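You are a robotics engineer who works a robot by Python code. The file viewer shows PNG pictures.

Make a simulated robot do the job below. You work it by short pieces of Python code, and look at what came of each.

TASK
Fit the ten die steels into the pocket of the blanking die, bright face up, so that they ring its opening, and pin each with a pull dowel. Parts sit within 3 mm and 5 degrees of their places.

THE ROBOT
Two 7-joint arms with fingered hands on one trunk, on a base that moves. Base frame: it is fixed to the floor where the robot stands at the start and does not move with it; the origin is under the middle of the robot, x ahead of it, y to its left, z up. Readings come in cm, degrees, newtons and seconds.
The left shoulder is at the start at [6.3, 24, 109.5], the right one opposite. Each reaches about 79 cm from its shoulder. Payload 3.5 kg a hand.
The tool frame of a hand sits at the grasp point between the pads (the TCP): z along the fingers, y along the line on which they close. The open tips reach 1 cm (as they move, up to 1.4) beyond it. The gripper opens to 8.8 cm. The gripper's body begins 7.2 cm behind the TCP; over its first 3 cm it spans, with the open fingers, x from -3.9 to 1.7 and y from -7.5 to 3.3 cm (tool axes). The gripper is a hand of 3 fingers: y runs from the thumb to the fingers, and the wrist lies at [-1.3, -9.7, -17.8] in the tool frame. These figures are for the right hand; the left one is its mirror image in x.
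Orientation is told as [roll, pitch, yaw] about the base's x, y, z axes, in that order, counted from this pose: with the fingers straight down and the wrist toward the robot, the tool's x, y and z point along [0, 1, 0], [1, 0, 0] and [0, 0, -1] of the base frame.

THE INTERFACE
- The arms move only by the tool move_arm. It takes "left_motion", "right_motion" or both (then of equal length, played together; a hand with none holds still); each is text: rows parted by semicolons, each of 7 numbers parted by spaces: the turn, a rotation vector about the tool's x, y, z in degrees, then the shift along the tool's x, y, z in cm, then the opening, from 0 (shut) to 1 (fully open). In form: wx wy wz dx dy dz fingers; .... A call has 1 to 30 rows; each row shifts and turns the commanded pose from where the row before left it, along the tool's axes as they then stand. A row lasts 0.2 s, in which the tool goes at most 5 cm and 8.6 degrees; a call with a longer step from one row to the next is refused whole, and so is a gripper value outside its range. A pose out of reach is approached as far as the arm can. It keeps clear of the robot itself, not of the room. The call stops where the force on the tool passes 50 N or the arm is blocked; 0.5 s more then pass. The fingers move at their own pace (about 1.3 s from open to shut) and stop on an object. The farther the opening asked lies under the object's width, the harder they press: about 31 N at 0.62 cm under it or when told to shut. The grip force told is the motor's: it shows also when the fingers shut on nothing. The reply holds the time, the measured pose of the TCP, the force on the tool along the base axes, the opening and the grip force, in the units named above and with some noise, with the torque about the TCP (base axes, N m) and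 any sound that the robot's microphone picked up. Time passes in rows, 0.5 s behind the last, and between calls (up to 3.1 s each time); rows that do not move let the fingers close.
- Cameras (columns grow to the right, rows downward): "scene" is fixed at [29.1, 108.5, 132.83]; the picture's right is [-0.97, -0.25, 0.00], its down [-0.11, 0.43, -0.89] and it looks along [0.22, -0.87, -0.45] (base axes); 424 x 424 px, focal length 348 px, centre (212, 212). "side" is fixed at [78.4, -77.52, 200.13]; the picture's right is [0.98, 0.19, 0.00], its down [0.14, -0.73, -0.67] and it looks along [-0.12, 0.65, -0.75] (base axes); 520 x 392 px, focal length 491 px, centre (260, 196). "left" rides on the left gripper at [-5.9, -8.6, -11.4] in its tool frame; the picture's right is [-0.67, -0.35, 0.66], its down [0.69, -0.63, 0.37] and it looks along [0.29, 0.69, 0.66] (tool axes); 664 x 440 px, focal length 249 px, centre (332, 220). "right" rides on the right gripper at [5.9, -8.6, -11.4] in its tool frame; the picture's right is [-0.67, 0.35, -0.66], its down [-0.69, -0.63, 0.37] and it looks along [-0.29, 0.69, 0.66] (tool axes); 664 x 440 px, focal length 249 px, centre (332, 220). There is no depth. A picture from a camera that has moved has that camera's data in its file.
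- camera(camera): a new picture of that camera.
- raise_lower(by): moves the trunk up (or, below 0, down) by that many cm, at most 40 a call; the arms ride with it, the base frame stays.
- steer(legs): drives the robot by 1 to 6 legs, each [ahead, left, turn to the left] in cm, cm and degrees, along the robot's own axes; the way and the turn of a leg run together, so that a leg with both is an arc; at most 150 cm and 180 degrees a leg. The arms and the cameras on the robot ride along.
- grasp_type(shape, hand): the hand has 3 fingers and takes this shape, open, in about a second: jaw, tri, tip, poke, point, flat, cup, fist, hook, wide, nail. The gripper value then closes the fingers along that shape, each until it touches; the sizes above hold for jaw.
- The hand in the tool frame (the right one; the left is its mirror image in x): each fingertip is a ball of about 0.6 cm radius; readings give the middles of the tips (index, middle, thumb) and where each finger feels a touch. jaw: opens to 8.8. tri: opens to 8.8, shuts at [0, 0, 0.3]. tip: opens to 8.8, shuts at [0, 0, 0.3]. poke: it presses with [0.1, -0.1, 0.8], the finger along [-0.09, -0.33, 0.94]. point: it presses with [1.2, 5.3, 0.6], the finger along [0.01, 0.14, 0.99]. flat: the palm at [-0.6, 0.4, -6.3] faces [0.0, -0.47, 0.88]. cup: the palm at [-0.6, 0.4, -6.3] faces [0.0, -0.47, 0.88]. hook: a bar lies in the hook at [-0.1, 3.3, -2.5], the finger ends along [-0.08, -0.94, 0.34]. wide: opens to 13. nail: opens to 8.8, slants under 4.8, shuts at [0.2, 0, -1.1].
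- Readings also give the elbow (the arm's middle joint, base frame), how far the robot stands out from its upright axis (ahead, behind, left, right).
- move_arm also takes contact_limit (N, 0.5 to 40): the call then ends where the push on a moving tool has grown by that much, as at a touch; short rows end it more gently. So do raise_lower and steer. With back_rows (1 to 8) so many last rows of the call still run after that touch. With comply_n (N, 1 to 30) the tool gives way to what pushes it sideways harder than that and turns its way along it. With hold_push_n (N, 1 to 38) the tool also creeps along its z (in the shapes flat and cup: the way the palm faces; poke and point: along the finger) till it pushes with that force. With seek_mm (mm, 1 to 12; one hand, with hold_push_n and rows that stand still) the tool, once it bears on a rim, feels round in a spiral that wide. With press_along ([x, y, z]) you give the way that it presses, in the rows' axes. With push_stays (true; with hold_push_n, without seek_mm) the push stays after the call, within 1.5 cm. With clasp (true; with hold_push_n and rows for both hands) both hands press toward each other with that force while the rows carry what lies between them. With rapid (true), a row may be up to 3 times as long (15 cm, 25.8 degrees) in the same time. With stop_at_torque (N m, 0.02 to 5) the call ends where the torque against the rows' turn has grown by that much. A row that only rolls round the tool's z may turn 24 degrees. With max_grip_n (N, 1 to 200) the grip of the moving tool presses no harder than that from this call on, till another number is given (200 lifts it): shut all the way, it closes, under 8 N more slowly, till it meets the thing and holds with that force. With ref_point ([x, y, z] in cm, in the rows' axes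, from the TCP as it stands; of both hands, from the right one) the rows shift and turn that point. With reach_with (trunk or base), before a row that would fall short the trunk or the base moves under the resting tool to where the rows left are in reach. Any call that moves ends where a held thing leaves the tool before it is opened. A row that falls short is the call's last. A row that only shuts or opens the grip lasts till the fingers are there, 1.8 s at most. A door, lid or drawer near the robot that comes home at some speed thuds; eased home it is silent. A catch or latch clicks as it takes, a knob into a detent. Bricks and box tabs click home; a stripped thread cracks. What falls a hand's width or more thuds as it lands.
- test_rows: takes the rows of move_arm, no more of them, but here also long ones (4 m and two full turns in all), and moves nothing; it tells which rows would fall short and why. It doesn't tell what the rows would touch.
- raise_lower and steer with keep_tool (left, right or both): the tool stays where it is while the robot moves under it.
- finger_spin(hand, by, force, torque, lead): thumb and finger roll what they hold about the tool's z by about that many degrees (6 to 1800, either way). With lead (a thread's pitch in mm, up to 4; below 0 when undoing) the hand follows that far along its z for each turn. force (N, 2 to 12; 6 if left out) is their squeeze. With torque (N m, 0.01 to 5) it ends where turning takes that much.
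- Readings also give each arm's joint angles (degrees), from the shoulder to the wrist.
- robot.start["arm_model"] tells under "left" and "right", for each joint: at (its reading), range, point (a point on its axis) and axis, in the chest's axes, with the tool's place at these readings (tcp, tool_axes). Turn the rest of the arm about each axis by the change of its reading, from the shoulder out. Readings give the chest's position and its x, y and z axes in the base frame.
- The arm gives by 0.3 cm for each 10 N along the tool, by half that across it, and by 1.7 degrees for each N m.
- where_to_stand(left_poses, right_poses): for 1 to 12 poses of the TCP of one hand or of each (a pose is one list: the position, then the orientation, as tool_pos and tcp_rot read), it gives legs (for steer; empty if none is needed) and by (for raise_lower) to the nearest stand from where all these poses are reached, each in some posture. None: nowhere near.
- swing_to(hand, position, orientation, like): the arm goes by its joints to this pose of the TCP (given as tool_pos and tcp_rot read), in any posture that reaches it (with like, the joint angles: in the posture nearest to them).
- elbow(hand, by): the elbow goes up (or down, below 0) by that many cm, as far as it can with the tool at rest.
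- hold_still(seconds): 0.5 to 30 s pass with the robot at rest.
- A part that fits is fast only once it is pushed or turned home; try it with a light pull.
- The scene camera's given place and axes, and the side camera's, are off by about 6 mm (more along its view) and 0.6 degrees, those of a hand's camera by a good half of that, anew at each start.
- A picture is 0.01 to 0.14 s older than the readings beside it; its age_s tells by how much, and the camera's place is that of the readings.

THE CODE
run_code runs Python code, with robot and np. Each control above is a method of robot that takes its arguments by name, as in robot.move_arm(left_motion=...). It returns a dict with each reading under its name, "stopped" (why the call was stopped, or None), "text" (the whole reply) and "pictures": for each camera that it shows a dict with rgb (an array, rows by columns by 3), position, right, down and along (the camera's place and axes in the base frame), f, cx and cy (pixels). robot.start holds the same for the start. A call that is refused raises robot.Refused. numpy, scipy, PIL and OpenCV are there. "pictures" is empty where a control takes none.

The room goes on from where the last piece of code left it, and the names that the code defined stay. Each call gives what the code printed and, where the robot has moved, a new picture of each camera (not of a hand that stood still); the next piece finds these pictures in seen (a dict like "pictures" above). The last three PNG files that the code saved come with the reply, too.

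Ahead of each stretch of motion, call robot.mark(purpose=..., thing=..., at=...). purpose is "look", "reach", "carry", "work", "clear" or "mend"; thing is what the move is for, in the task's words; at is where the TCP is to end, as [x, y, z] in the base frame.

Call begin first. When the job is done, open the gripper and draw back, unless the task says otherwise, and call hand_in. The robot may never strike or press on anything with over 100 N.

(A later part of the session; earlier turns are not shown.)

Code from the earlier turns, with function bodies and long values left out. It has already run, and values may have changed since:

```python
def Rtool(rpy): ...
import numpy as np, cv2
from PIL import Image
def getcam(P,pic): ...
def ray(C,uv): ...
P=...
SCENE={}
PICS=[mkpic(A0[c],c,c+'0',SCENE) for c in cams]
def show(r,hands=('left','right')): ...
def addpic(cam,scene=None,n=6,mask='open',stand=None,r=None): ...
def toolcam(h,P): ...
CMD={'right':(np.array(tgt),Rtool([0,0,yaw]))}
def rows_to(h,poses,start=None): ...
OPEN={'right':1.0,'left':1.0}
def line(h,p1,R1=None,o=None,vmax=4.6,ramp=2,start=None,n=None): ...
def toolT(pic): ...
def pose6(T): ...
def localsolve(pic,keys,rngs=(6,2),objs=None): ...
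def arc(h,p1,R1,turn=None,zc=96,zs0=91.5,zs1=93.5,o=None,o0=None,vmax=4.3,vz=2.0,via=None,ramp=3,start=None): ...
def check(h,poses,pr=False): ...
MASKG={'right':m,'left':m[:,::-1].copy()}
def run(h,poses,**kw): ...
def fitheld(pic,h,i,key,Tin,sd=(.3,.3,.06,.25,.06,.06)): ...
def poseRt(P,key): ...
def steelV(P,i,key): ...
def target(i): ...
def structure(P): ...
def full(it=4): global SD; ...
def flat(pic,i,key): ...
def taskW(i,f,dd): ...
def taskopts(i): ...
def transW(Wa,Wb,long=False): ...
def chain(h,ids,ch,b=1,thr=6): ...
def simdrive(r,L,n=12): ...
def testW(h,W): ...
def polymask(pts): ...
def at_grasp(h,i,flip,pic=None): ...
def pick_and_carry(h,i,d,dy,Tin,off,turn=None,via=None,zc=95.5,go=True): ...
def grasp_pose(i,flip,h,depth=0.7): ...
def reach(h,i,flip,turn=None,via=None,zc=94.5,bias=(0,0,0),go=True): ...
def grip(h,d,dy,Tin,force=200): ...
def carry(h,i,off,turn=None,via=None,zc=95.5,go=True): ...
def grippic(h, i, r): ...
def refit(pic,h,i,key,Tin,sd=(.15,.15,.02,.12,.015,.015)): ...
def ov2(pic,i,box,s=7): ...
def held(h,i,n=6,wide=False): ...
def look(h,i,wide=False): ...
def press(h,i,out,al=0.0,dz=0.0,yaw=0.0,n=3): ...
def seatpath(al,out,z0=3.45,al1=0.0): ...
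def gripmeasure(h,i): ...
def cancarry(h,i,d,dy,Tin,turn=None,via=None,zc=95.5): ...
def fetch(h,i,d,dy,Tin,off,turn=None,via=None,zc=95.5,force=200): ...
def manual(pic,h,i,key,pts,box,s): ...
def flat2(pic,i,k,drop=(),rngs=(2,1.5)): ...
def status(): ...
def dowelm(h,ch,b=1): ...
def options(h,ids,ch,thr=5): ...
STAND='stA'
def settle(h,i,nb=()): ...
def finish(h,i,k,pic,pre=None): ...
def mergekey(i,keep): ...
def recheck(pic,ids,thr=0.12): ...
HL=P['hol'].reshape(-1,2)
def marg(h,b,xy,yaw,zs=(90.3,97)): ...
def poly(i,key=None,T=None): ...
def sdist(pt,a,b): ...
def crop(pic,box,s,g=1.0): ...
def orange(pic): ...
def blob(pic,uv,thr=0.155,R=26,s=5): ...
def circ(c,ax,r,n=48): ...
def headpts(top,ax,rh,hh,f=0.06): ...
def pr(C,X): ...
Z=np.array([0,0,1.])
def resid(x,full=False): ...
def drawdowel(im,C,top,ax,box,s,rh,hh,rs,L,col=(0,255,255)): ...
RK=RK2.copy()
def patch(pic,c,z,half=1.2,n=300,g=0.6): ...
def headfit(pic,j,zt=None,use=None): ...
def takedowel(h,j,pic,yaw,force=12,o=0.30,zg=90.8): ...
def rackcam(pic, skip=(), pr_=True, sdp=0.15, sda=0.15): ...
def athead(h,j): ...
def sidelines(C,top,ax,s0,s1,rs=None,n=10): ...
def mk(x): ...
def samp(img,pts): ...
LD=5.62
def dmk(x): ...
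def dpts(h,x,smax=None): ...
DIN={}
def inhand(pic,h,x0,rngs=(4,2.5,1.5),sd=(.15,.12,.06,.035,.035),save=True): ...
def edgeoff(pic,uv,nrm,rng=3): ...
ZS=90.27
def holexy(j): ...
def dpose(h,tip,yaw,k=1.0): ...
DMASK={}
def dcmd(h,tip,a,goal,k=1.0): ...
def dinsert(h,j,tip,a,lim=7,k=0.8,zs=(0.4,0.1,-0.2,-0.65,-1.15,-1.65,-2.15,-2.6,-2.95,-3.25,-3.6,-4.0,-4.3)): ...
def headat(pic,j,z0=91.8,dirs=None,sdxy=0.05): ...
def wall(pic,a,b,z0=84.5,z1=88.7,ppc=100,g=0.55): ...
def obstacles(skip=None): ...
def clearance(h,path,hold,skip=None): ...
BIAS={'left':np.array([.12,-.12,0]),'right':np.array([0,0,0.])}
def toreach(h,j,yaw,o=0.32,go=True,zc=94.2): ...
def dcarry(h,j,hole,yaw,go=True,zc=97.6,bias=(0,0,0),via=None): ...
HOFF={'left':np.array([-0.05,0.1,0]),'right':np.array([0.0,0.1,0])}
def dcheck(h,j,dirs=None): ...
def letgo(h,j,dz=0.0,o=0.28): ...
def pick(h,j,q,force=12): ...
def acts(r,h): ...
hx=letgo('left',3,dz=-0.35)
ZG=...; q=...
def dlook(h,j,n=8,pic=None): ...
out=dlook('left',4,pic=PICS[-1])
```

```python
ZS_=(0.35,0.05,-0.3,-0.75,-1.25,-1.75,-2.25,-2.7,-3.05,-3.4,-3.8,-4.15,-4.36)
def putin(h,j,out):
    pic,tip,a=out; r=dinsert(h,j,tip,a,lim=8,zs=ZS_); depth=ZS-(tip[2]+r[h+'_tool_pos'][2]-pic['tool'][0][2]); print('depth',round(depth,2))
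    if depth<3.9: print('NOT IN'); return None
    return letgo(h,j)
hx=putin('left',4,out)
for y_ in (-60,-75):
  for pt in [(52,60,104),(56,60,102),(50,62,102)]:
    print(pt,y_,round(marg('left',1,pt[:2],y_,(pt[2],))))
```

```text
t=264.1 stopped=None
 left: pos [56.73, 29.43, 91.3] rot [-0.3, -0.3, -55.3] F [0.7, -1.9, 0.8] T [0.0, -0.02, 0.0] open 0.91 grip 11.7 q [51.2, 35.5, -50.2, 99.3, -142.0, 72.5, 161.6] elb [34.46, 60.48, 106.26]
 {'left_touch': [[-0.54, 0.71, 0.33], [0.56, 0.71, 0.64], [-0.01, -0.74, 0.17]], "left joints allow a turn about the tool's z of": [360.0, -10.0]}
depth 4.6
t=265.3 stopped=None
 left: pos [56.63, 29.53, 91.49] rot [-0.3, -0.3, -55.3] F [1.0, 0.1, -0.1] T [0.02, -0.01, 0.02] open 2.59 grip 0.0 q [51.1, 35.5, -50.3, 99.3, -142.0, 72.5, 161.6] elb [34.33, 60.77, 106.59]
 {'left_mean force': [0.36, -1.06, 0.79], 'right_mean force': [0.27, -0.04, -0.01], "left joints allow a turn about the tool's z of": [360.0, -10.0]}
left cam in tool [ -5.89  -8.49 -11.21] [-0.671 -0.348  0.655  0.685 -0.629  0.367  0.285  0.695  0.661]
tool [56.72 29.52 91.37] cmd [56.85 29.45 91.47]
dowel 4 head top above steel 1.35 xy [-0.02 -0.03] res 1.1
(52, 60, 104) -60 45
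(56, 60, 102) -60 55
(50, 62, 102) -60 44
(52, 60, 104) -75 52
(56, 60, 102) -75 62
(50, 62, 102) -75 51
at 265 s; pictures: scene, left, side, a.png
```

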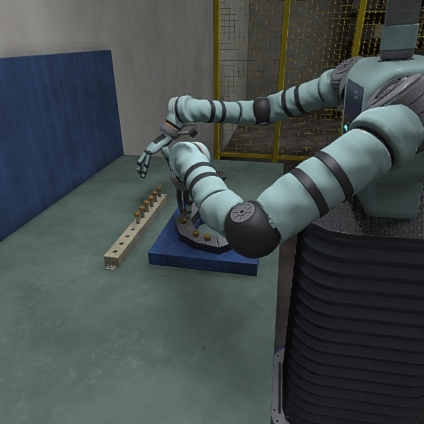

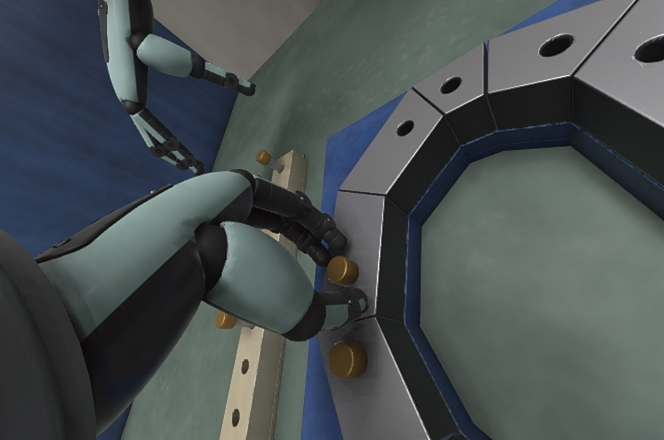

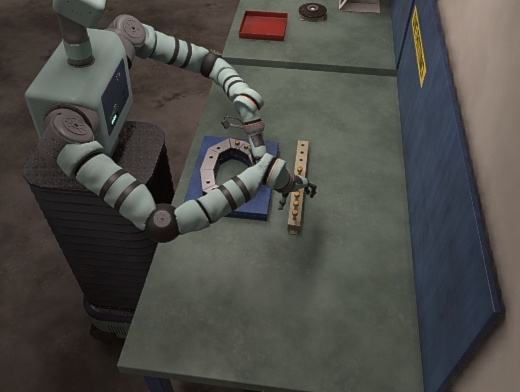

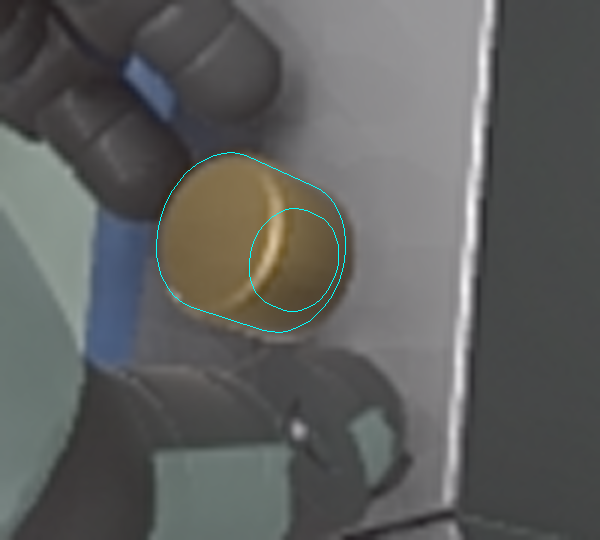

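```python
def run2(pl,pr_,**kw):
    n=max(len(pl),len(pr_)); pl=pl+[pl[-1]]*(n-len(pl)); pr_=[(CMD['right'][0],CMD['right'][1],pr_[0][2])]*(n-len(pr_))+pr_
    r=robot.move_arm(left_motion=rows_to('left',pl),right_motion=rows_to('right',pr_),**kw)
    if not r['stopped']:
        for h,ps in(('left',pl),('right',pr_)): CMD[h]=(np.array(ps[-1][0],float),ps[-1][1]); OPEN[h]=ps[-1][2]
    return show(r)
pk4=addpic('right',stand=STAND,mask=MASKG['right'],n=6); localsolve(pk4,[],(6,2)); rackcam(pk4); xy=headfit(pk4,9)
b0=CMD['right'][0]-toolT(pk4)[:3,3]; print('cmd-vis',np.round(b0,2)); BIAS['right']=b0*[1,1,0]*0.7
pl=arc('left',np.array([56,60,101.]),Rtool([0,0,-60]),zc=101,zs0=93.2,zs1=90,o=0.6,o0=0.28,vz=1.7)
Rg=Rtool([0,0,42]); pg=np.r_[RK[9],ZG]-Rg@HOFF['right']; pr_=line('right',pg+BIAS['right'],Rg,0.32,vmax=1.3)
o_=OPEN['right']; OPEN['right']=0.32; c1=clearance('right',pr_,False); OPEN['right']=o_; c2=clearance('left',pl,False)
print(len(pl),len(pr_))
if check('left',pl) and check('right',pr_) and min(c1,c2)>0.1:
    robot.mark(purpose='reach',thing='pull dowel',at=pg.tolist()); r=run2(pl,pr_); pic,q,q0=athead('right',9); print('cmd-vis',np.round(CMD['right'][0]-toolT(pic)[:3,3],2),r['right_fingertips'])
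```

```text
right cam in tool [  5.84  -8.55 -11.39] [-0.671  0.35  -0.654 -0.686 -0.628  0.367 -0.282  0.695  0.661]
pic [-0.   -0.02  0.09] -> [-0.   -0.01 -0.03] [ 0.03  0.01 -0.03] [(5, np.float64(0.8)), (6, np.float64(0.7)), (7, np.float64(0.7)), (8, np.float64(0.6)), (9, np.float64(0.5)), (10, np.float64(0.6))] tool [70.7  14.47 95.91]
head 10 [-0.  0.] res 0.6
cmd-vis [0.05 0.09 0.09]
clearance {'p9': np.float64(0.8), 'p10': np.float64(0.66)}
clearance {'h3': np.float64(0.4), 'h4': np.float64(0.47)}
11 6
11 rows: every row is in reach
6 rows: every row is in reach
t=268.7 stopped=None
 left: pos [55.84, 60.04, 101.09] rot [-0.3, -0.2, -60.0] F [0.2, -0.2, -0.8] T [0.03, -0.02, -0.03] open 5.02 grip 0.1 q [42.2, 72.7, -30.4, 90.4, -98.0, 82.3, 109.7] elb [23.99, 74.42, 116.8]
 right: pos [70.52, 14.38, 90.83] rot [0.0, 0.1, 42.1] F [-0.3, 0.3, -0.1] T [-0.01, 0.01, -0.02] open 2.85 grip 0.0 q [55.4, 36.5, -44.6, 74.8, 77.4, -66.5, 18.8] elb [41.31, -10.73, 108.72]
 {"left joints allow a turn about the tool's z of": [320.0, -40.0], "right joints allow a turn about the tool's z of": [120.0, -50.0]}
right cam in tool [  5.91  -8.28 -11.45] [-0.669  0.349 -0.656 -0.687 -0.628  0.366 -0.285  0.695  0.66 ]
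pic [-0.11 -0.02 -0.15] -> [-0.06 -0.02 -0.09] [0.07 0.01 0.02] [(5, np.float64(0.8)), (6, np.float64(0.8)), (7, np.float64(0.6)), (8, np.float64(0.7)), (9, np.float64(0.7))] tool [70.67 14.53 90.8 ]
head 10 [0.02 0.02] res 1.9
head top in tool [-0.09  0.07 -0.17] by rack [-0.1   0.05 -0.17]
cmd-vis [ 0.06 -0.04  0.1 ] [[0.69, 2.03, 0.39], [-0.72, 2.04, 0.32], [-0.02, -2.05, 0.19]]
at 269 s; pictures: scene, right, left, side, a.png
```

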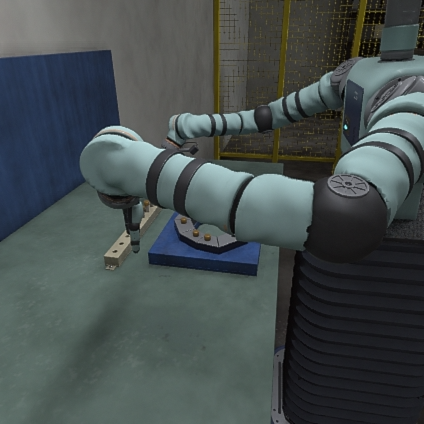

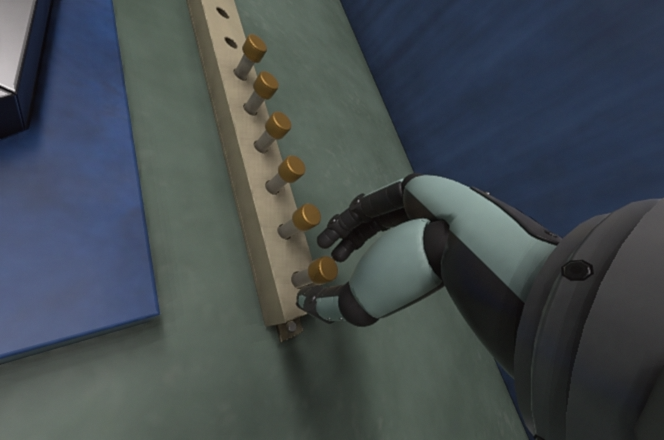

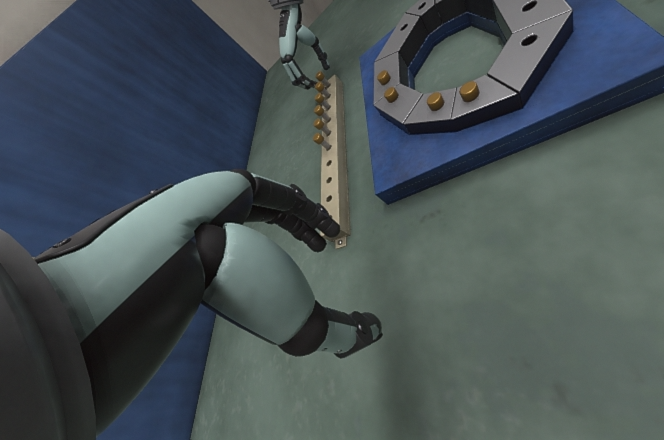

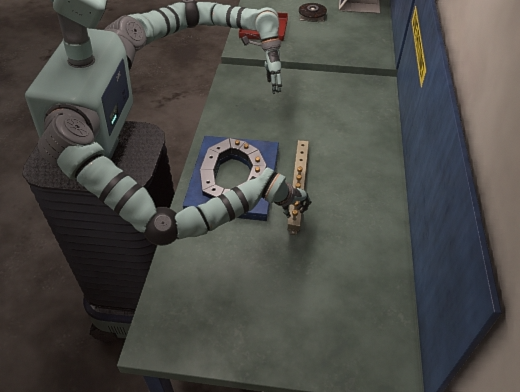

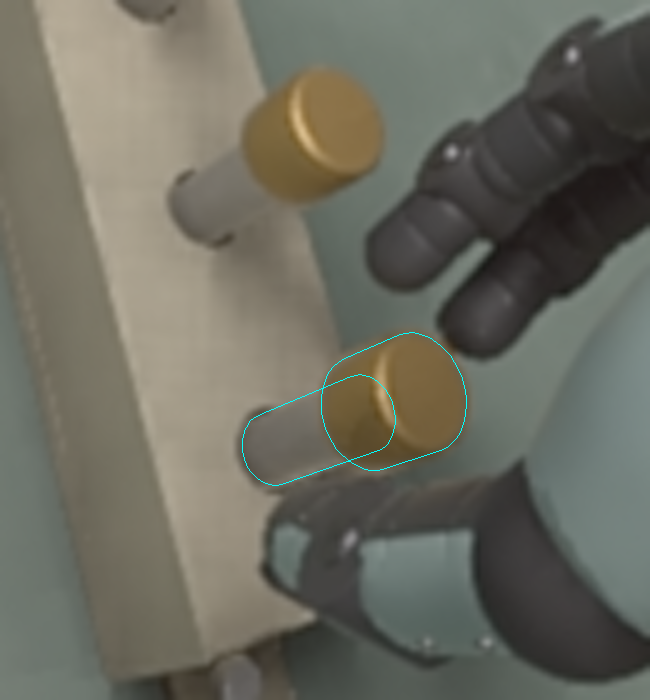

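```python
def atz(h,uv,z):
    C=toolcam(h,P); d=ray(C,np.array([uv],float))[0]; return C['c']+d*(z-C['c'][2])/d[2]
for h,uvs in [('left',[(323,256.6),(339,241.6)]),('right',[(325.6,240.4),(340.4,253.6)])]:
    t=np.array([atz(h,uv,.32) for uv in uvs]); print(h,np.round(t,2),np.round(t.mean(0),2))
```

```text
left [[ 0.6   1.89  0.32]
 [-0.87  1.86  0.32]] [-0.13  1.88  0.32]
right [[ 0.75  1.96  0.32]
 [-0.7   2.05  0.32]] [0.03 2.   0.32]
at 269 s; pictures: none, as the robot has not moved
```

```python
HOFF['right']=np.array([0.02,0.1,0])
if pick('right',9,q): out=dcarry('right',9,6,66,bias=(.12,.05,0))
```

```text
correct [-0.11 -0.03 -0.1 ]
t=270.4 stopped=None
 right: pos [70.72, 14.49, 90.92] rot [0.0, 0.1, 42.1] F [-0.5, 0.5, 0.4] T [0.01, 0.0, -0.02] open 0.83 grip 12.1 q [55.5, 36.5, -44.5, 74.9, 77.6, -66.6, 18.8] elb [41.37, -10.66, 108.74]
 {'right_touch': [[0.47, 0.43, 0.38], [-0.44, 0.67, 0.29], [-0.02, -0.7, 0.18]], "right joints allow a turn about the tool's z of": [120.0, -50.0]}
[[0.83, 0.72, 0.42], [-0.75, 0.97, 0.27], [0.03, -1.12, 0.19]]
right cam in tool [  5.84  -8.57 -11.38] [-0.671  0.348 -0.655 -0.685 -0.629  0.368 -0.284  0.695  0.66 ]
pic [-0.09  0.01 -0.11] -> [-0.02  0.07 -0.  ] [-0.01  0.01  0.08] [(5, np.float64(0.6)), (6, np.float64(0.6)), (7, np.float64(0.6)), (8, np.float64(0.7)), (9, np.float64(0.6))] tool [70.72 14.49 90.89]
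rack place in tool [-0.03  0.04 -0.08]
clearance {}
13 rows: every row is in reach
t=273.4 stopped=None
 right: pos [49.86, 17.95, 96.48] rot [0.3, 0.0, 66.1] F [0.2, 0.1, 0.1] T [-0.03, 0.02, -0.01] open 0.88 grip 11.8 q [46.9, 50.5, -46.3, 123.0, 84.5, -78.2, 31.8] elb [37.05, -17.82, 109.1]
 {'right_touch': [[0.53, 0.37, 0.31], [-0.58, 0.67, 0.34], [-0.05, -0.74, 0.18]], "right joints allow a turn about the tool's z of": [80.0, -270.0]}
right cam in tool [  5.93  -8.38 -11.29] [-0.67   0.348 -0.656 -0.685 -0.63   0.366 -0.286  0.695  0.66 ]
in hand top [-0.23  0.05 -0.11] tip [-0.08  0.02  5.51] tilt [-1.5  0.3] rms [0.47, 0.44, 0.44]
tip-hole [ 0.07 -0.18  0.61] axis [ 1.9 -0.5] steel hole-floor hole [-0.02 -0.03] pic [-0.02 -0.06  0.01] 49 cmd-vis [0.07 0.13 0.03]
at 273 s; pictures: scene, right, side, a.png
```

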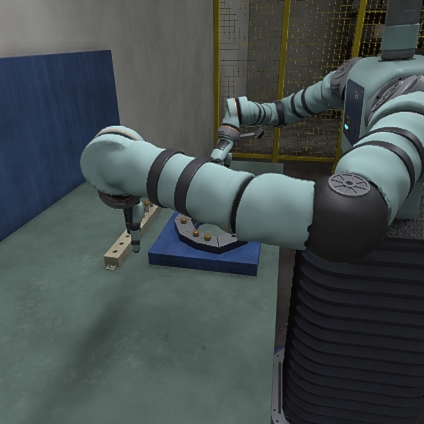

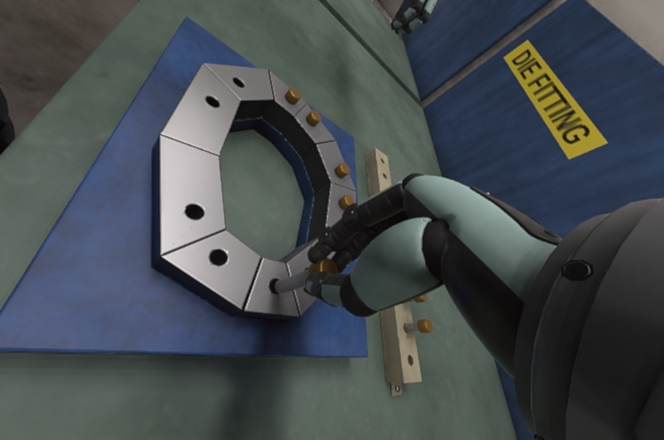

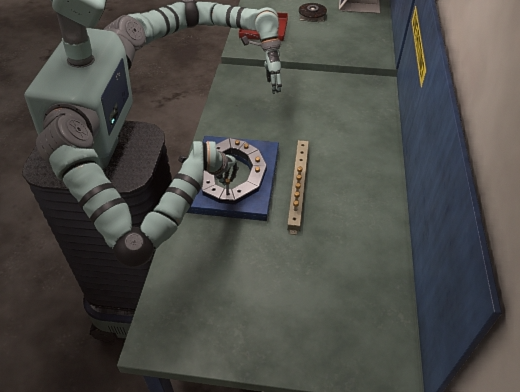

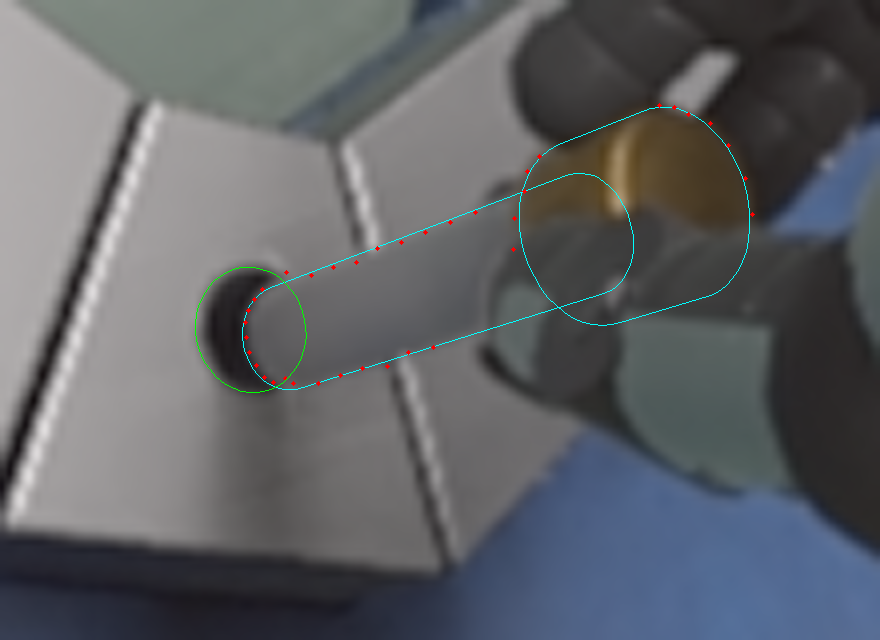

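```python
hx=putin('right',6,out)
if hx is not None and hx[2]-ZS<1.42:
    HOFF['right']=np.array([0.06,0.08,0]); BIAS['right']=np.array([0.03,0.0,0.05]); res=toreach('right',8,42)
    if res: pic,q,q0=res
```

```text
t=276.5 stopped=None
 right: pos [49.5, 18.32, 91.4] rot [-1.6, -0.2, 66.1] F [1.6, -0.2, -0.8] T [-0.02, 0.0, -0.03] open 0.91 grip 11.8 q [41.1, 47.3, -49.3, 120.8, 74.0, -74.1, 28.2] elb [35.29, -17.51, 106.34]
 {'right_touch': [[0.53, 0.27, 0.31], [-0.56, 0.71, 0.3], [-0.06, -0.76, 0.19]], "right joints allow a turn about the tool's z of": [100.0, -260.0]}
depth 4.47
t=277.9 stopped=None
 right: pos [49.46, 18.37, 91.48] rot [-1.6, -0.2, 66.1] F [0.8, -0.1, -0.4] T [0.01, -0.02, -0.03] open 2.49 grip 0.2 q [41.2, 47.2, -49.3, 120.7, 74.1, -74.2, 28.3] elb [35.29, -17.51, 106.34]
 {'left_mean force': [-0.05, 0.1, -0.25], 'right_mean force': [-0.01, 0.04, -0.26], "right joints allow a turn about the tool's z of": [100.0, -260.0]}
right cam in tool [  5.93  -8.53 -11.34] [-0.67   0.35  -0.655 -0.686 -0.629  0.366 -0.284  0.694  0.661]
tool [49.57 18.45 91.43] cmd [49.76 18.43 91.44]
dowel 6 head top above steel 1.21 xy [-0.02  0.15] res 1.5
clearance {'p9': np.float64(0.67), 'h6': np.float64(0.47)}
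11 rows: every row is in reach
t=281.3 stopped=None
 right: pos [70.4, 17.89, 90.95] rot [0.0, 0.2, 42.1] F [0.6, 0.4, 0.1] T [0.0, 0.01, 0.03] open 2.86 grip 0.1 q [57.3, 32.2, -45.9, 73.1, 74.3, -67.1, 22.3] elb [42.04, -8.29, 108.47]
 {"right joints allow a turn about the tool's z of": [110.0, -50.0]}
right cam in tool [  5.96  -8.41 -11.28] [-0.671  0.349 -0.655 -0.685 -0.63   0.366 -0.285  0.694  0.661]
pic [-0.08 -0.05 -0.15] -> [-0.03 -0.04 -0.08] [0.01 0.   0.03] [(5, np.float64(0.7)), (6, np.float64(0.7)), (7, np.float64(0.7)), (8, np.float64(0.6))] tool [70.43 17.96 90.75]
head 9 [0.   0.02] res 2.1
head top in tool [ 0.    0.19 -0.22] by rack [ 0.    0.19 -0.22]
cmd-vis [0.15 0.03 0.2 ]
at 281 s; pictures: scene, right, side, a.png
```

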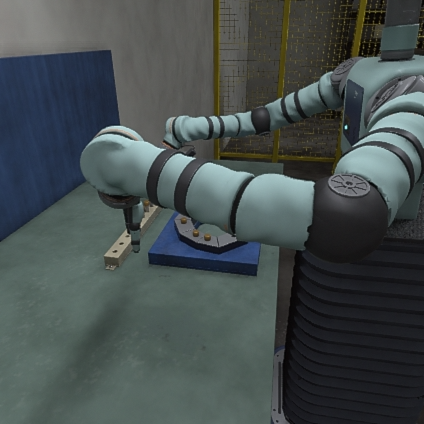

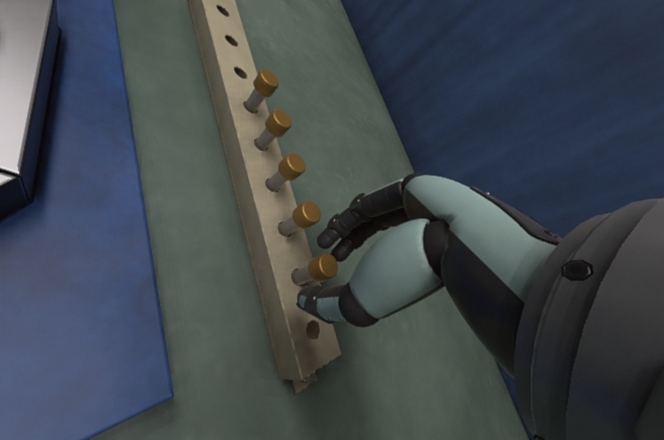

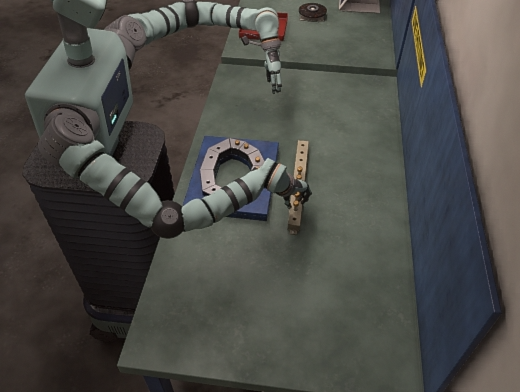

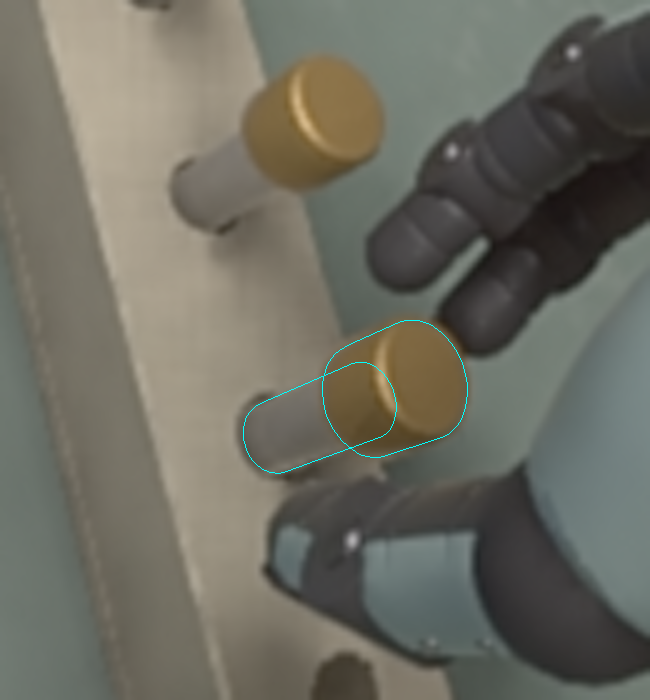

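```python
if pick('right',8,q): out=dcarry('right',8,5,66,bias=(.08,.15,0))
```

```text
correct [-0.06  0.11 -0.15]
t=282.8 stopped=None
 right: pos [70.68, 17.83, 91.0] rot [0.0, 0.2, 42.1] F [0.7, 0.2, 0.2] T [0.0, 0.01, 0.03] open 1.17 grip 9.2 q [57.6, 32.2, -45.8, 72.8, 74.6, -67.3, 22.2] elb [41.99, -8.4, 108.25]
 {'right_touch': [[0.47, 0.74, 0.38], [-0.5, 0.72, 0.38], [-0.01, -0.76, 0.18]], "right joints allow a turn about the tool's z of": [110.0, -50.0]}
[[0.78, 1.06, 0.31], [-0.74, 0.85, 0.3], [-0.06, -1.16, 0.26]]
right cam in tool [  6.21  -8.45 -11.39] [-0.671  0.348 -0.655 -0.684 -0.631  0.366 -0.286  0.693  0.662]
pic [-0.02 -0.01 -0.04] -> [ 0.06 -0.09 -0.03] [-0.    0.    0.06] [(5, np.float64(0.6)), (6, np.float64(0.8)), (7, np.float64(0.7)), (8, np.float64(0.6))] tool [70.59 17.98 90.95]
rack place in tool [ 0.09  0.05 -0.02]
clearance {}
12 rows: every row is in reach
t=285.6 stopped=None
 right: pos [52.94, 20.06, 96.65] rot [0.0, 0.0, 66.0] F [0.2, -0.3, -0.3] T [0.02, 0.0, 0.0] open 0.94 grip 12.1 q [50.3, 45.3, -46.4, 115.4, 85.3, -79.5, 29.5] elb [38.83, -15.06, 108.87]
 {'right_touch': [[0.64, 0.74, 0.23], [-0.32, 0.72, 0.42], [0.05, -0.7, 0.13]], "right joints allow a turn about the tool's z of": [80.0, -130.0]}
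right cam in tool [  5.92  -8.58 -11.37] [-0.67   0.347 -0.656 -0.685 -0.63   0.366 -0.286  0.695  0.66 ]
in hand top [ 0.15  0.11 -0.06] tip [ 0.29 -0.08  5.55] tilt [-1.4  1.9] rms [0.36, 0.37, 0.26]
tip-hole [-0.3   0.12  0.8 ] axis [2.2 1.1] steel hole-floor hole [ 0.02 -0.04] pic [-0.01  0.02 -0.01] 53 cmd-vis [ 0.09 -0.01 -0.18]
at 286 s; pictures: scene, right, side, a.png
```

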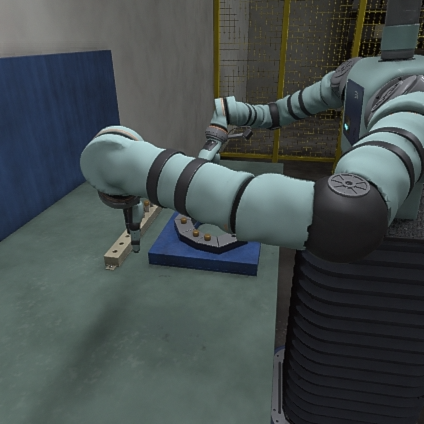

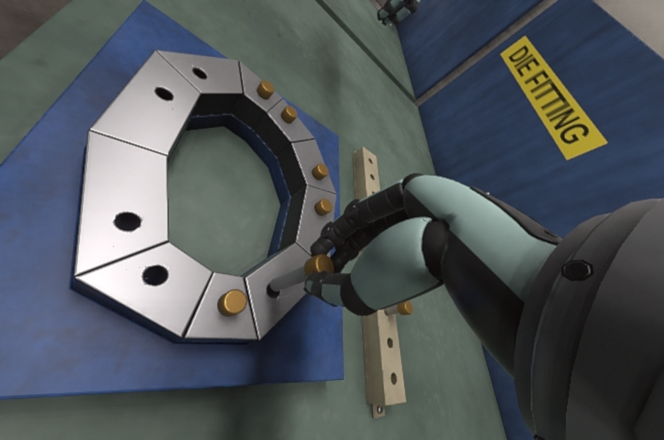

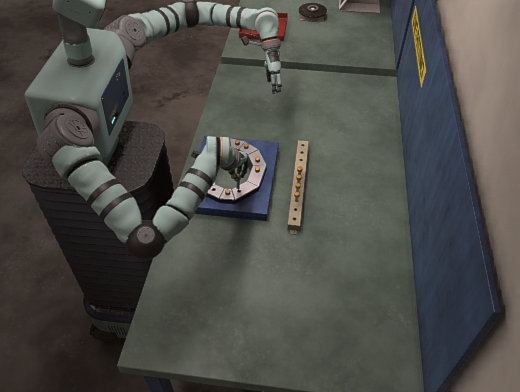

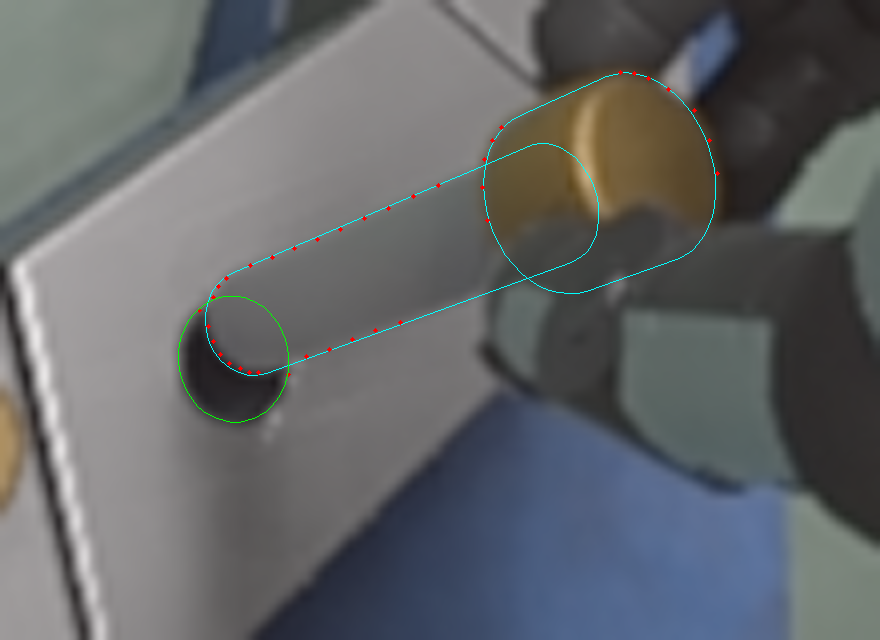

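```python
hx=putin('right',5,out)
if hx is not None and hx[2]-ZS<1.42:
    HOFF['right']=np.array([0.02,0.08,0]); BIAS['right']=np.array([0.1,0.0,0.12]); res=toreach('right',7,44)
    if res: pic,q,q0=res
```

```text
t=288.6 stopped=None
 right: pos [52.97, 19.74, 91.55] rot [-1.3, -1.6, 66.0] F [2.0, 1.4, 5.6] T [0.05, -0.04, -0.01] open 0.95 grip 12.0 q [43.2, 43.2, -47.6, 112.5, 76.4, -72.4, 22.1] elb [36.53, -15.63, 105.67]
 {'right_touch': [[0.48, 0.74, 0.31], [-0.44, 0.63, 0.59], [0.0, -0.68, 0.13]], "right joints allow a turn about the tool's z of": [110.0, -250.0]}
depth 4.3
t=290.6 stopped=None
 right: pos [53.01, 19.7, 91.54] rot [-1.2, -1.4, 66.1] F [-0.1, -0.3, 0.6] T [-0.02, 0.02, -0.01] open 2.61 grip 0.1 q [43.3, 43.3, -47.6, 112.5, 76.6, -72.6, 22.3] elb [36.53, -15.63, 105.67]
 {'left_mean force': [0.04, 0.2, 0.02], 'right_mean force': [-0.16, 0.54, 0.52], "right joints allow a turn about the tool's z of": [110.0, -250.0]}
right cam in tool [  5.86  -8.44 -11.29] [-0.672  0.348 -0.653 -0.683 -0.632  0.367 -0.285  0.693  0.662]
tool [53.05 19.73 91.36] cmd [53.12 19.87 91.29]
dowel 5 head top above steel 1.31 xy [ 0.   -0.01] res 1.5
clearance {'p7': np.float64(0.85), 'p8': np.float64(0.64), 'h5': np.float64(0.49)}
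11 rows: every row is in reach
t=293.2 stopped=None
 right: pos [70.25, 21.54, 90.93] rot [-0.2, -0.1, 44.2] F [0.0, 0.3, -0.1] T [0.02, 0.03, 0.01] open 2.91 grip 0.0 q [59.7, 27.8, -47.2, 70.0, 73.1, -66.8, 22.2] elb [42.69, -5.73, 108.81]
 {"right joints allow a turn about the tool's z of": [110.0, -50.0]}
right cam in tool [  5.98  -8.52 -11.28] [-0.67   0.349 -0.655 -0.686 -0.63   0.365 -0.285  0.694  0.661]
pic [ 0.04 -0.   -0.06] -> [0.11 0.01 0.03] [ 0.04  0.   -0.01] [(5, np.float64(0.8)), (6, np.float64(0.8)), (7, np.float64(0.5))] tool [70.33 21.59 90.83]
head 8 [-0.01  0.02] res 0.6
head top in tool [ 0.06  0.08 -0.14] by rack [ 0.04  0.08 -0.14]
cmd-vis [0.08 0.01 0.19]
at 293 s; pictures: scene, right, side, a.png
```

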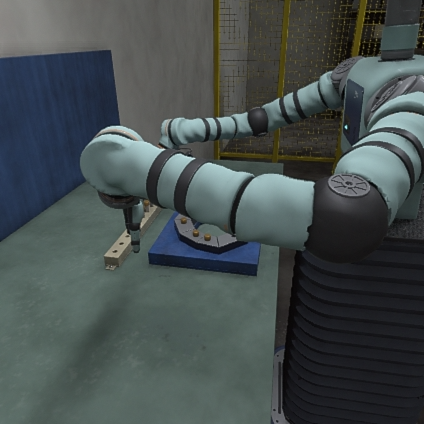

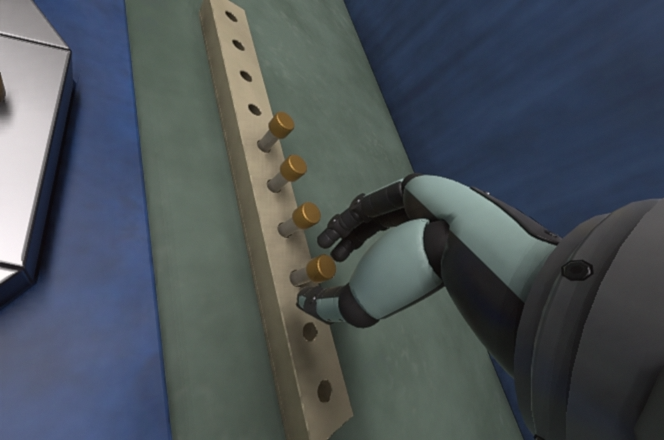

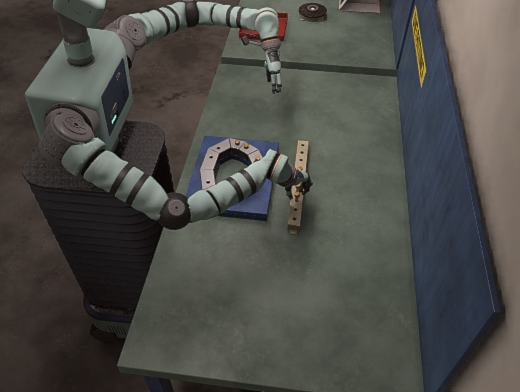

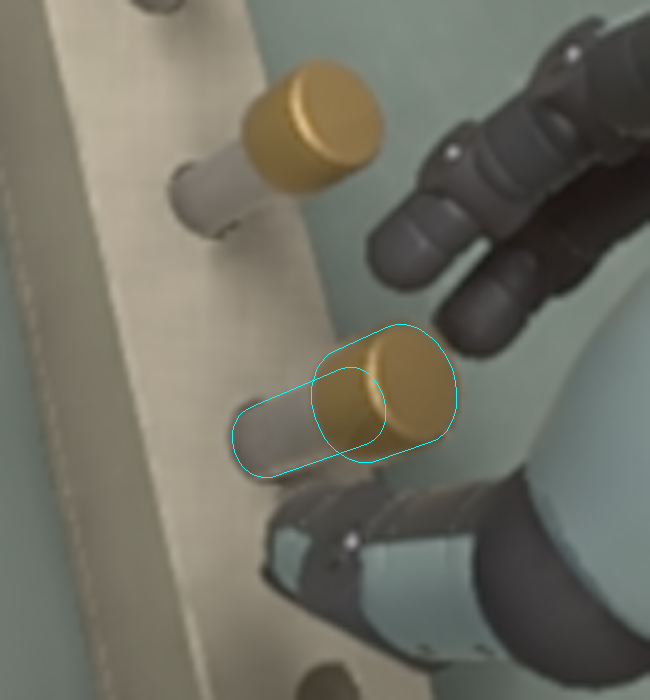

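```python
ZTOOL=-0.09
if pick('right',7,q): out=dcarry('right',7,7,80,bias=(.1,.1,0),zc=98.0)
```

```text
correct [0. 0. 0.]
t=294.5 stopped=None
 right: pos [70.3, 21.51, 90.95] rot [-0.2, -0.1, 44.2] F [0.0, 0.3, 0.4] T [0.01, 0.01, -0.02] open 0.95 grip 12.2 q [59.7, 27.8, -47.1, 69.9, 73.1, -66.8, 22.2] elb [42.69, -5.73, 108.81]
 {'left_mean force': [-0.15, 0.01, -0.04], 'right_mean force': [0.13, 0.09, 0.23], 'right_touch': [[0.49, 0.4, 0.48], [-0.66, 0.52, 0.3], [-0.02, -0.84, 0.15]], "right joints allow a turn about the tool's z of": [110.0, -50.0]}
[[0.7, 0.83, 0.46], [-0.74, 0.94, 0.3], [-0.02, -1.27, 0.2]]
right cam in tool [  5.99  -8.53 -11.28] [-0.67   0.349 -0.656 -0.686 -0.63   0.365 -0.286  0.694  0.661]
pic [ 0.04  0.   -0.06] -> [0.11 0.02 0.03] [ 0.03  0.   -0.02] [(5, np.float64(0.9)), (6, np.float64(0.6)), (7, np.float64(0.5))] tool [70.37 21.56 90.85]
rack place in tool [ 0.09  0.07 -0.12]
clearance {'h6': np.float64(0.87), 'h5': np.float64(0.78)}
12 rows: every row is in reach
t=297.4 stopped=None
 right: pos [45.4, 18.99, 96.36] rot [-0.1, 0.0, 80.1] F [0.2, 0.7, -0.6] T [-0.01, 0.02, 0.0] open 0.71 grip 12.0 q [45.4, 49.7, -46.7, 127.2, 90.4, -79.4, 21.2] elb [36.77, -17.85, 108.24]
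 {'right_touch': [[0.38, 0.47, 0.4], [-0.45, 0.59, 0.28], [-0.04, -0.95, 0.19]], "right joints allow a turn about the tool's z of": [80.0, -260.0]}
right cam in tool [  5.84  -8.65 -11.39] [-0.672  0.348 -0.654 -0.685 -0.628  0.369 -0.282  0.696  0.66 ]
in hand top [-0.06 -0.11 -0.14] tip [ 0.12 -0.06  5.48] tilt [-1.8 -0.5] rms [0.19, 0.21, 0.37]
tip-hole [ 0.06 -0.18  0.59] axis [ 1.8 -0.9] steel hole-floor hole [-0.03  0.01] pic [ 0.01  0.09 -0.01] 37 cmd-vis [-0.05  0.16  0.02]
at 297 s; pictures: scene, right, side, a.png
```

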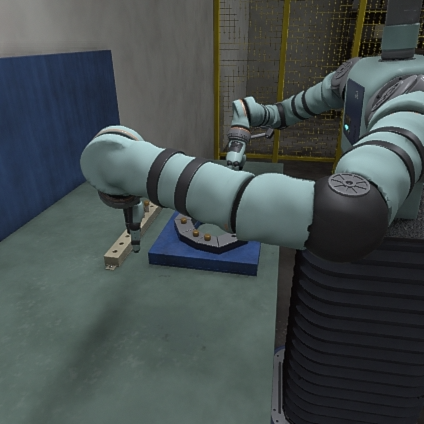

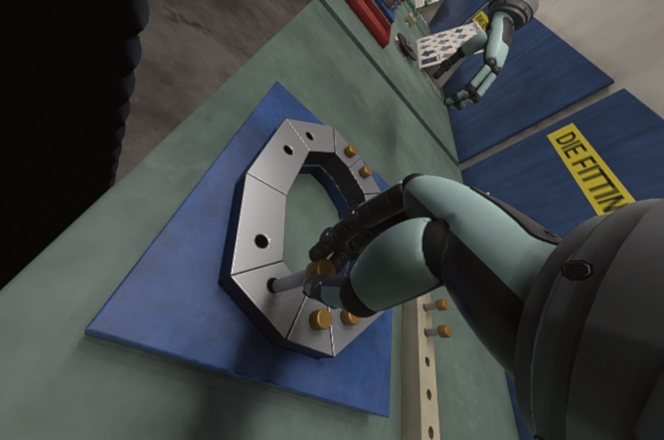

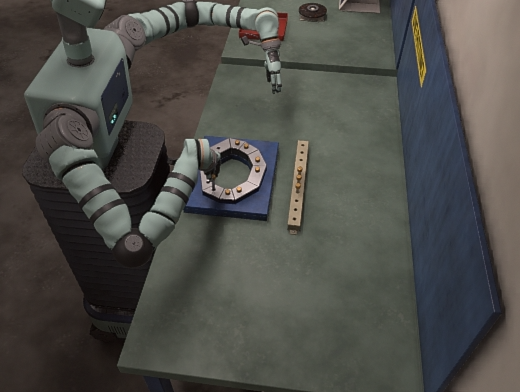

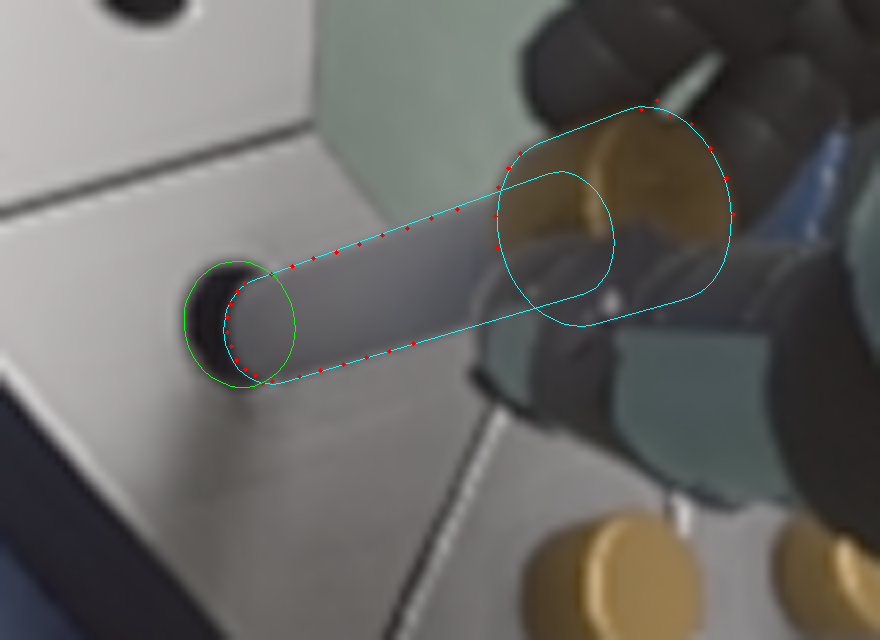

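```python
ZS_=(0.35,0.05,-0.3,-0.75,-1.25,-1.75,-2.25,-2.7,-3.05,-3.4,-3.8,-4.1,-4.28)
hx=putin('right',7,out)
if hx is not None and hx[2]-ZS<1.42:
    BIAS['right']=np.array([0.08,0.02,0.15]); res=toreach('right',6,44)
    if res: pic,q,q0=res
```

```text
t=300.3 stopped=None
 right: pos [45.19, 19.11, 91.64] rot [-1.2, 0.5, 80.1] F [-0.1, -0.6, 0.9] T [0.0, -0.01, 0.0] open 0.7 grip 12.5 q [39.5, 46.2, -48.8, 124.5, 81.9, -77.4, 17.0] elb [34.61, -17.39, 105.1]
 {'right_touch': [[0.52, 0.31, 0.42], [-0.48, 0.63, 0.39], [0.0, -0.89, 0.18]], "right joints allow a turn about the tool's z of": [110.0, -260.0]}
depth 4.13
t=301.7 stopped=None
 right: pos [45.16, 19.18, 91.54] rot [-1.2, 0.5, 80.1] F [0.2, -0.7, -0.8] T [-0.03, 0.0, 0.01] open 2.51 grip 0.1 q [39.4, 46.2, -48.9, 124.4, 81.8, -77.3, 16.9] elb [34.61, -17.39, 105.1]
 {'left_mean force': [0.18, 0.09, 0.41], 'right_mean force': [0.04, 0.09, 0.01], "right joints allow a turn about the tool's z of": [110.0, -260.0]}
right cam in tool [  5.93  -8.36 -11.42] [-0.669  0.349 -0.656 -0.686 -0.63   0.365 -0.286  0.694  0.661]
tool [45.19 19.34 91.49] cmd [45.19 19.42 91.48]
dowel 7 head top above steel 1.28 xy [-0.02  0.03] res 0.7
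clearance {'p6': np.float64(0.83), 'p7': np.float64(0.64), 'h7': np.float64(0.23)}
13 rows: every row is in reach
t=304.8 stopped=None
 right: pos [70.23, 25.2, 91.12] rot [0.0, -0.1, 44.2] F [0.2, 0.2, 0.8] T [-0.05, 0.02, -0.03] open 2.84 grip 0.0 q [61.6, 22.3, -46.7, 66.1, 70.3, -67.5, 23.9] elb [43.34, -2.64, 108.75]
 {"right joints allow a turn about the tool's z of": [100.0, -40.0]}
right cam in tool [  6.    -8.52 -11.3 ] [-0.669  0.349 -0.656 -0.686 -0.63   0.364 -0.286  0.694  0.661]
pic [ 0.01 -0.05 -0.06] -> [ 0.04 -0.    0.01] [ 0.02  0.   -0.  ] [(5, np.float64(0.8)), (6, np.float64(0.6))] tool [70.24 25.23 91.04]
head 7 [0.01 0.04] res 0.4
head top in tool [ 0.1  -0.03  0.07] by rack [ 0.08 -0.06  0.07]
cmd-vis [-0.06 -0.03  0.01]
at 305 s; pictures: scene, right, side, a.png
```

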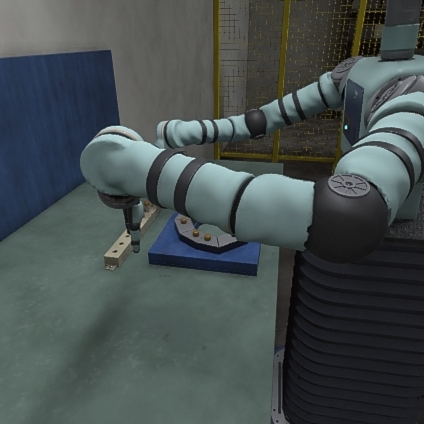

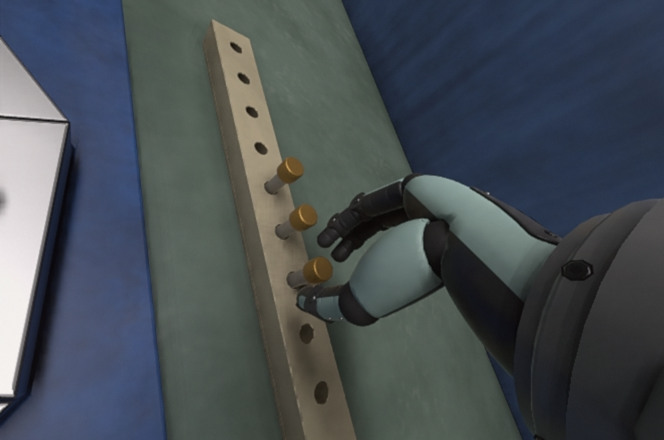

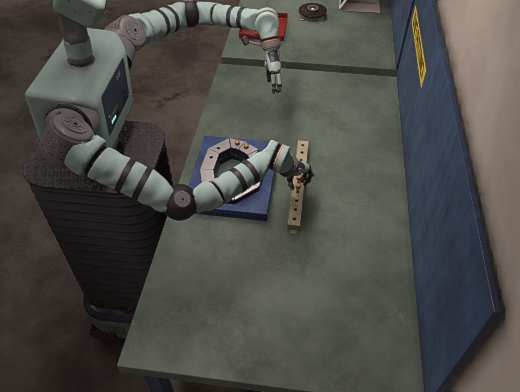

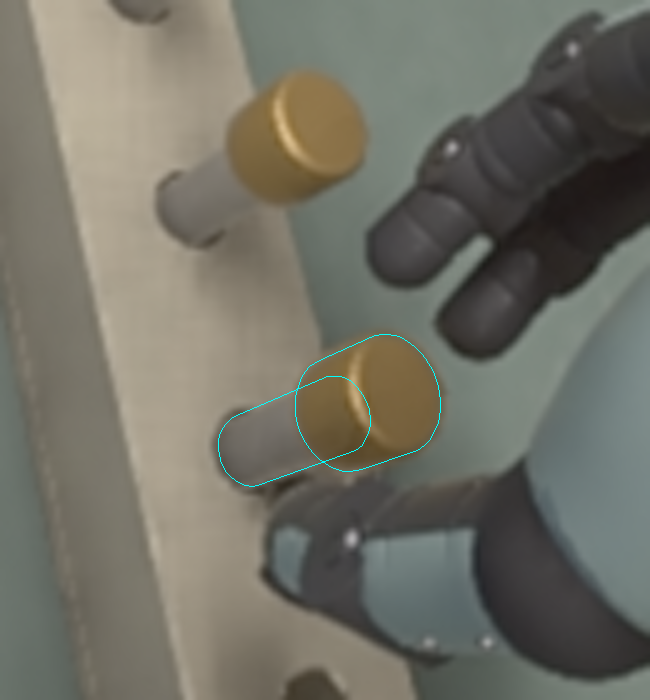

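```python
HOFF['right']=np.array([0.03,0.0,0])
if pick('right',6,q): out=dcarry('right',6,8,82,bias=(.02,.15,0),zc=98.0)
```

```text
correct [ 0.07 -0.03  0.16]
t=306.2 stopped=None
 right: pos [70.14, 25.11, 90.93] rot [0.1, 0.0, 44.2] F [0.1, -0.4, 0.8] T [0.0, 0.0, 0.0] open 1.21 grip 7.9 q [61.4, 22.2, -46.8, 66.1, 70.0, -67.3, 24.0] elb [43.16, -2.58, 108.49]
 {'right_touch': [[0.51, 0.63, 0.24], [-0.61, 0.86, 0.33], [0.07, -0.59, 0.15]], "right joints allow a turn about the tool's z of": [100.0, -40.0]}
[[0.67, 1.11, 0.3], [-0.78, 1.18, 0.3], [-0.02, -1.04, 0.23]]
right cam in tool [  6.06  -8.51 -11.3 ] [-0.669  0.348 -0.657 -0.686 -0.629  0.365 -0.286  0.695  0.659]
pic [ 0.02 -0.05 -0.06] -> [ 0.03  0.02 -0.04] [ 0.01  0.   -0.  ] [(5, np.float64(0.7)), (6, np.float64(0.7))] tool [70.12 25.24 90.82]
rack place in tool [ 0.    0.02 -0.15]
clearance {}
13 rows: every row is in reach
t=309.3 stopped=None
 right: pos [42.71, 21.87, 96.45] rot [-0.1, 0.0, 82.1] F [-0.2, 0.0, -1.1] T [0.01, 0.0, -0.03] open 0.92 grip 11.9 q [45.8, 43.6, -48.3, 129.9, 87.4, -84.7, 27.7] elb [37.46, -15.57, 106.45]
 {'right_touch': [[0.48, 0.75, 0.28], [-0.46, 0.89, 0.3], [-0.02, -0.64, 0.12]], "right joints allow a turn about the tool's z of": [70.0, -270.0]}
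right cam in tool [  5.93  -8.59 -11.48] [-0.67   0.349 -0.655 -0.686 -0.628  0.368 -0.283  0.696  0.66 ]
in hand top [-0.03  0.22 -0.19] tip [0.05 0.05 5.43] tilt [-0.9  1.7] rms [0.15, 0.32, 0.37]
tip-hole [-0.12  0.15  0.75] axis [1.2 1.5] steel hole-floor hole [-0.06  0.02] pic [ 0.04  0.04 -0.08] 35 cmd-vis [ 0.11  0.06 -0.09]
at 309 s; pictures: scene, right, side, a.png
```

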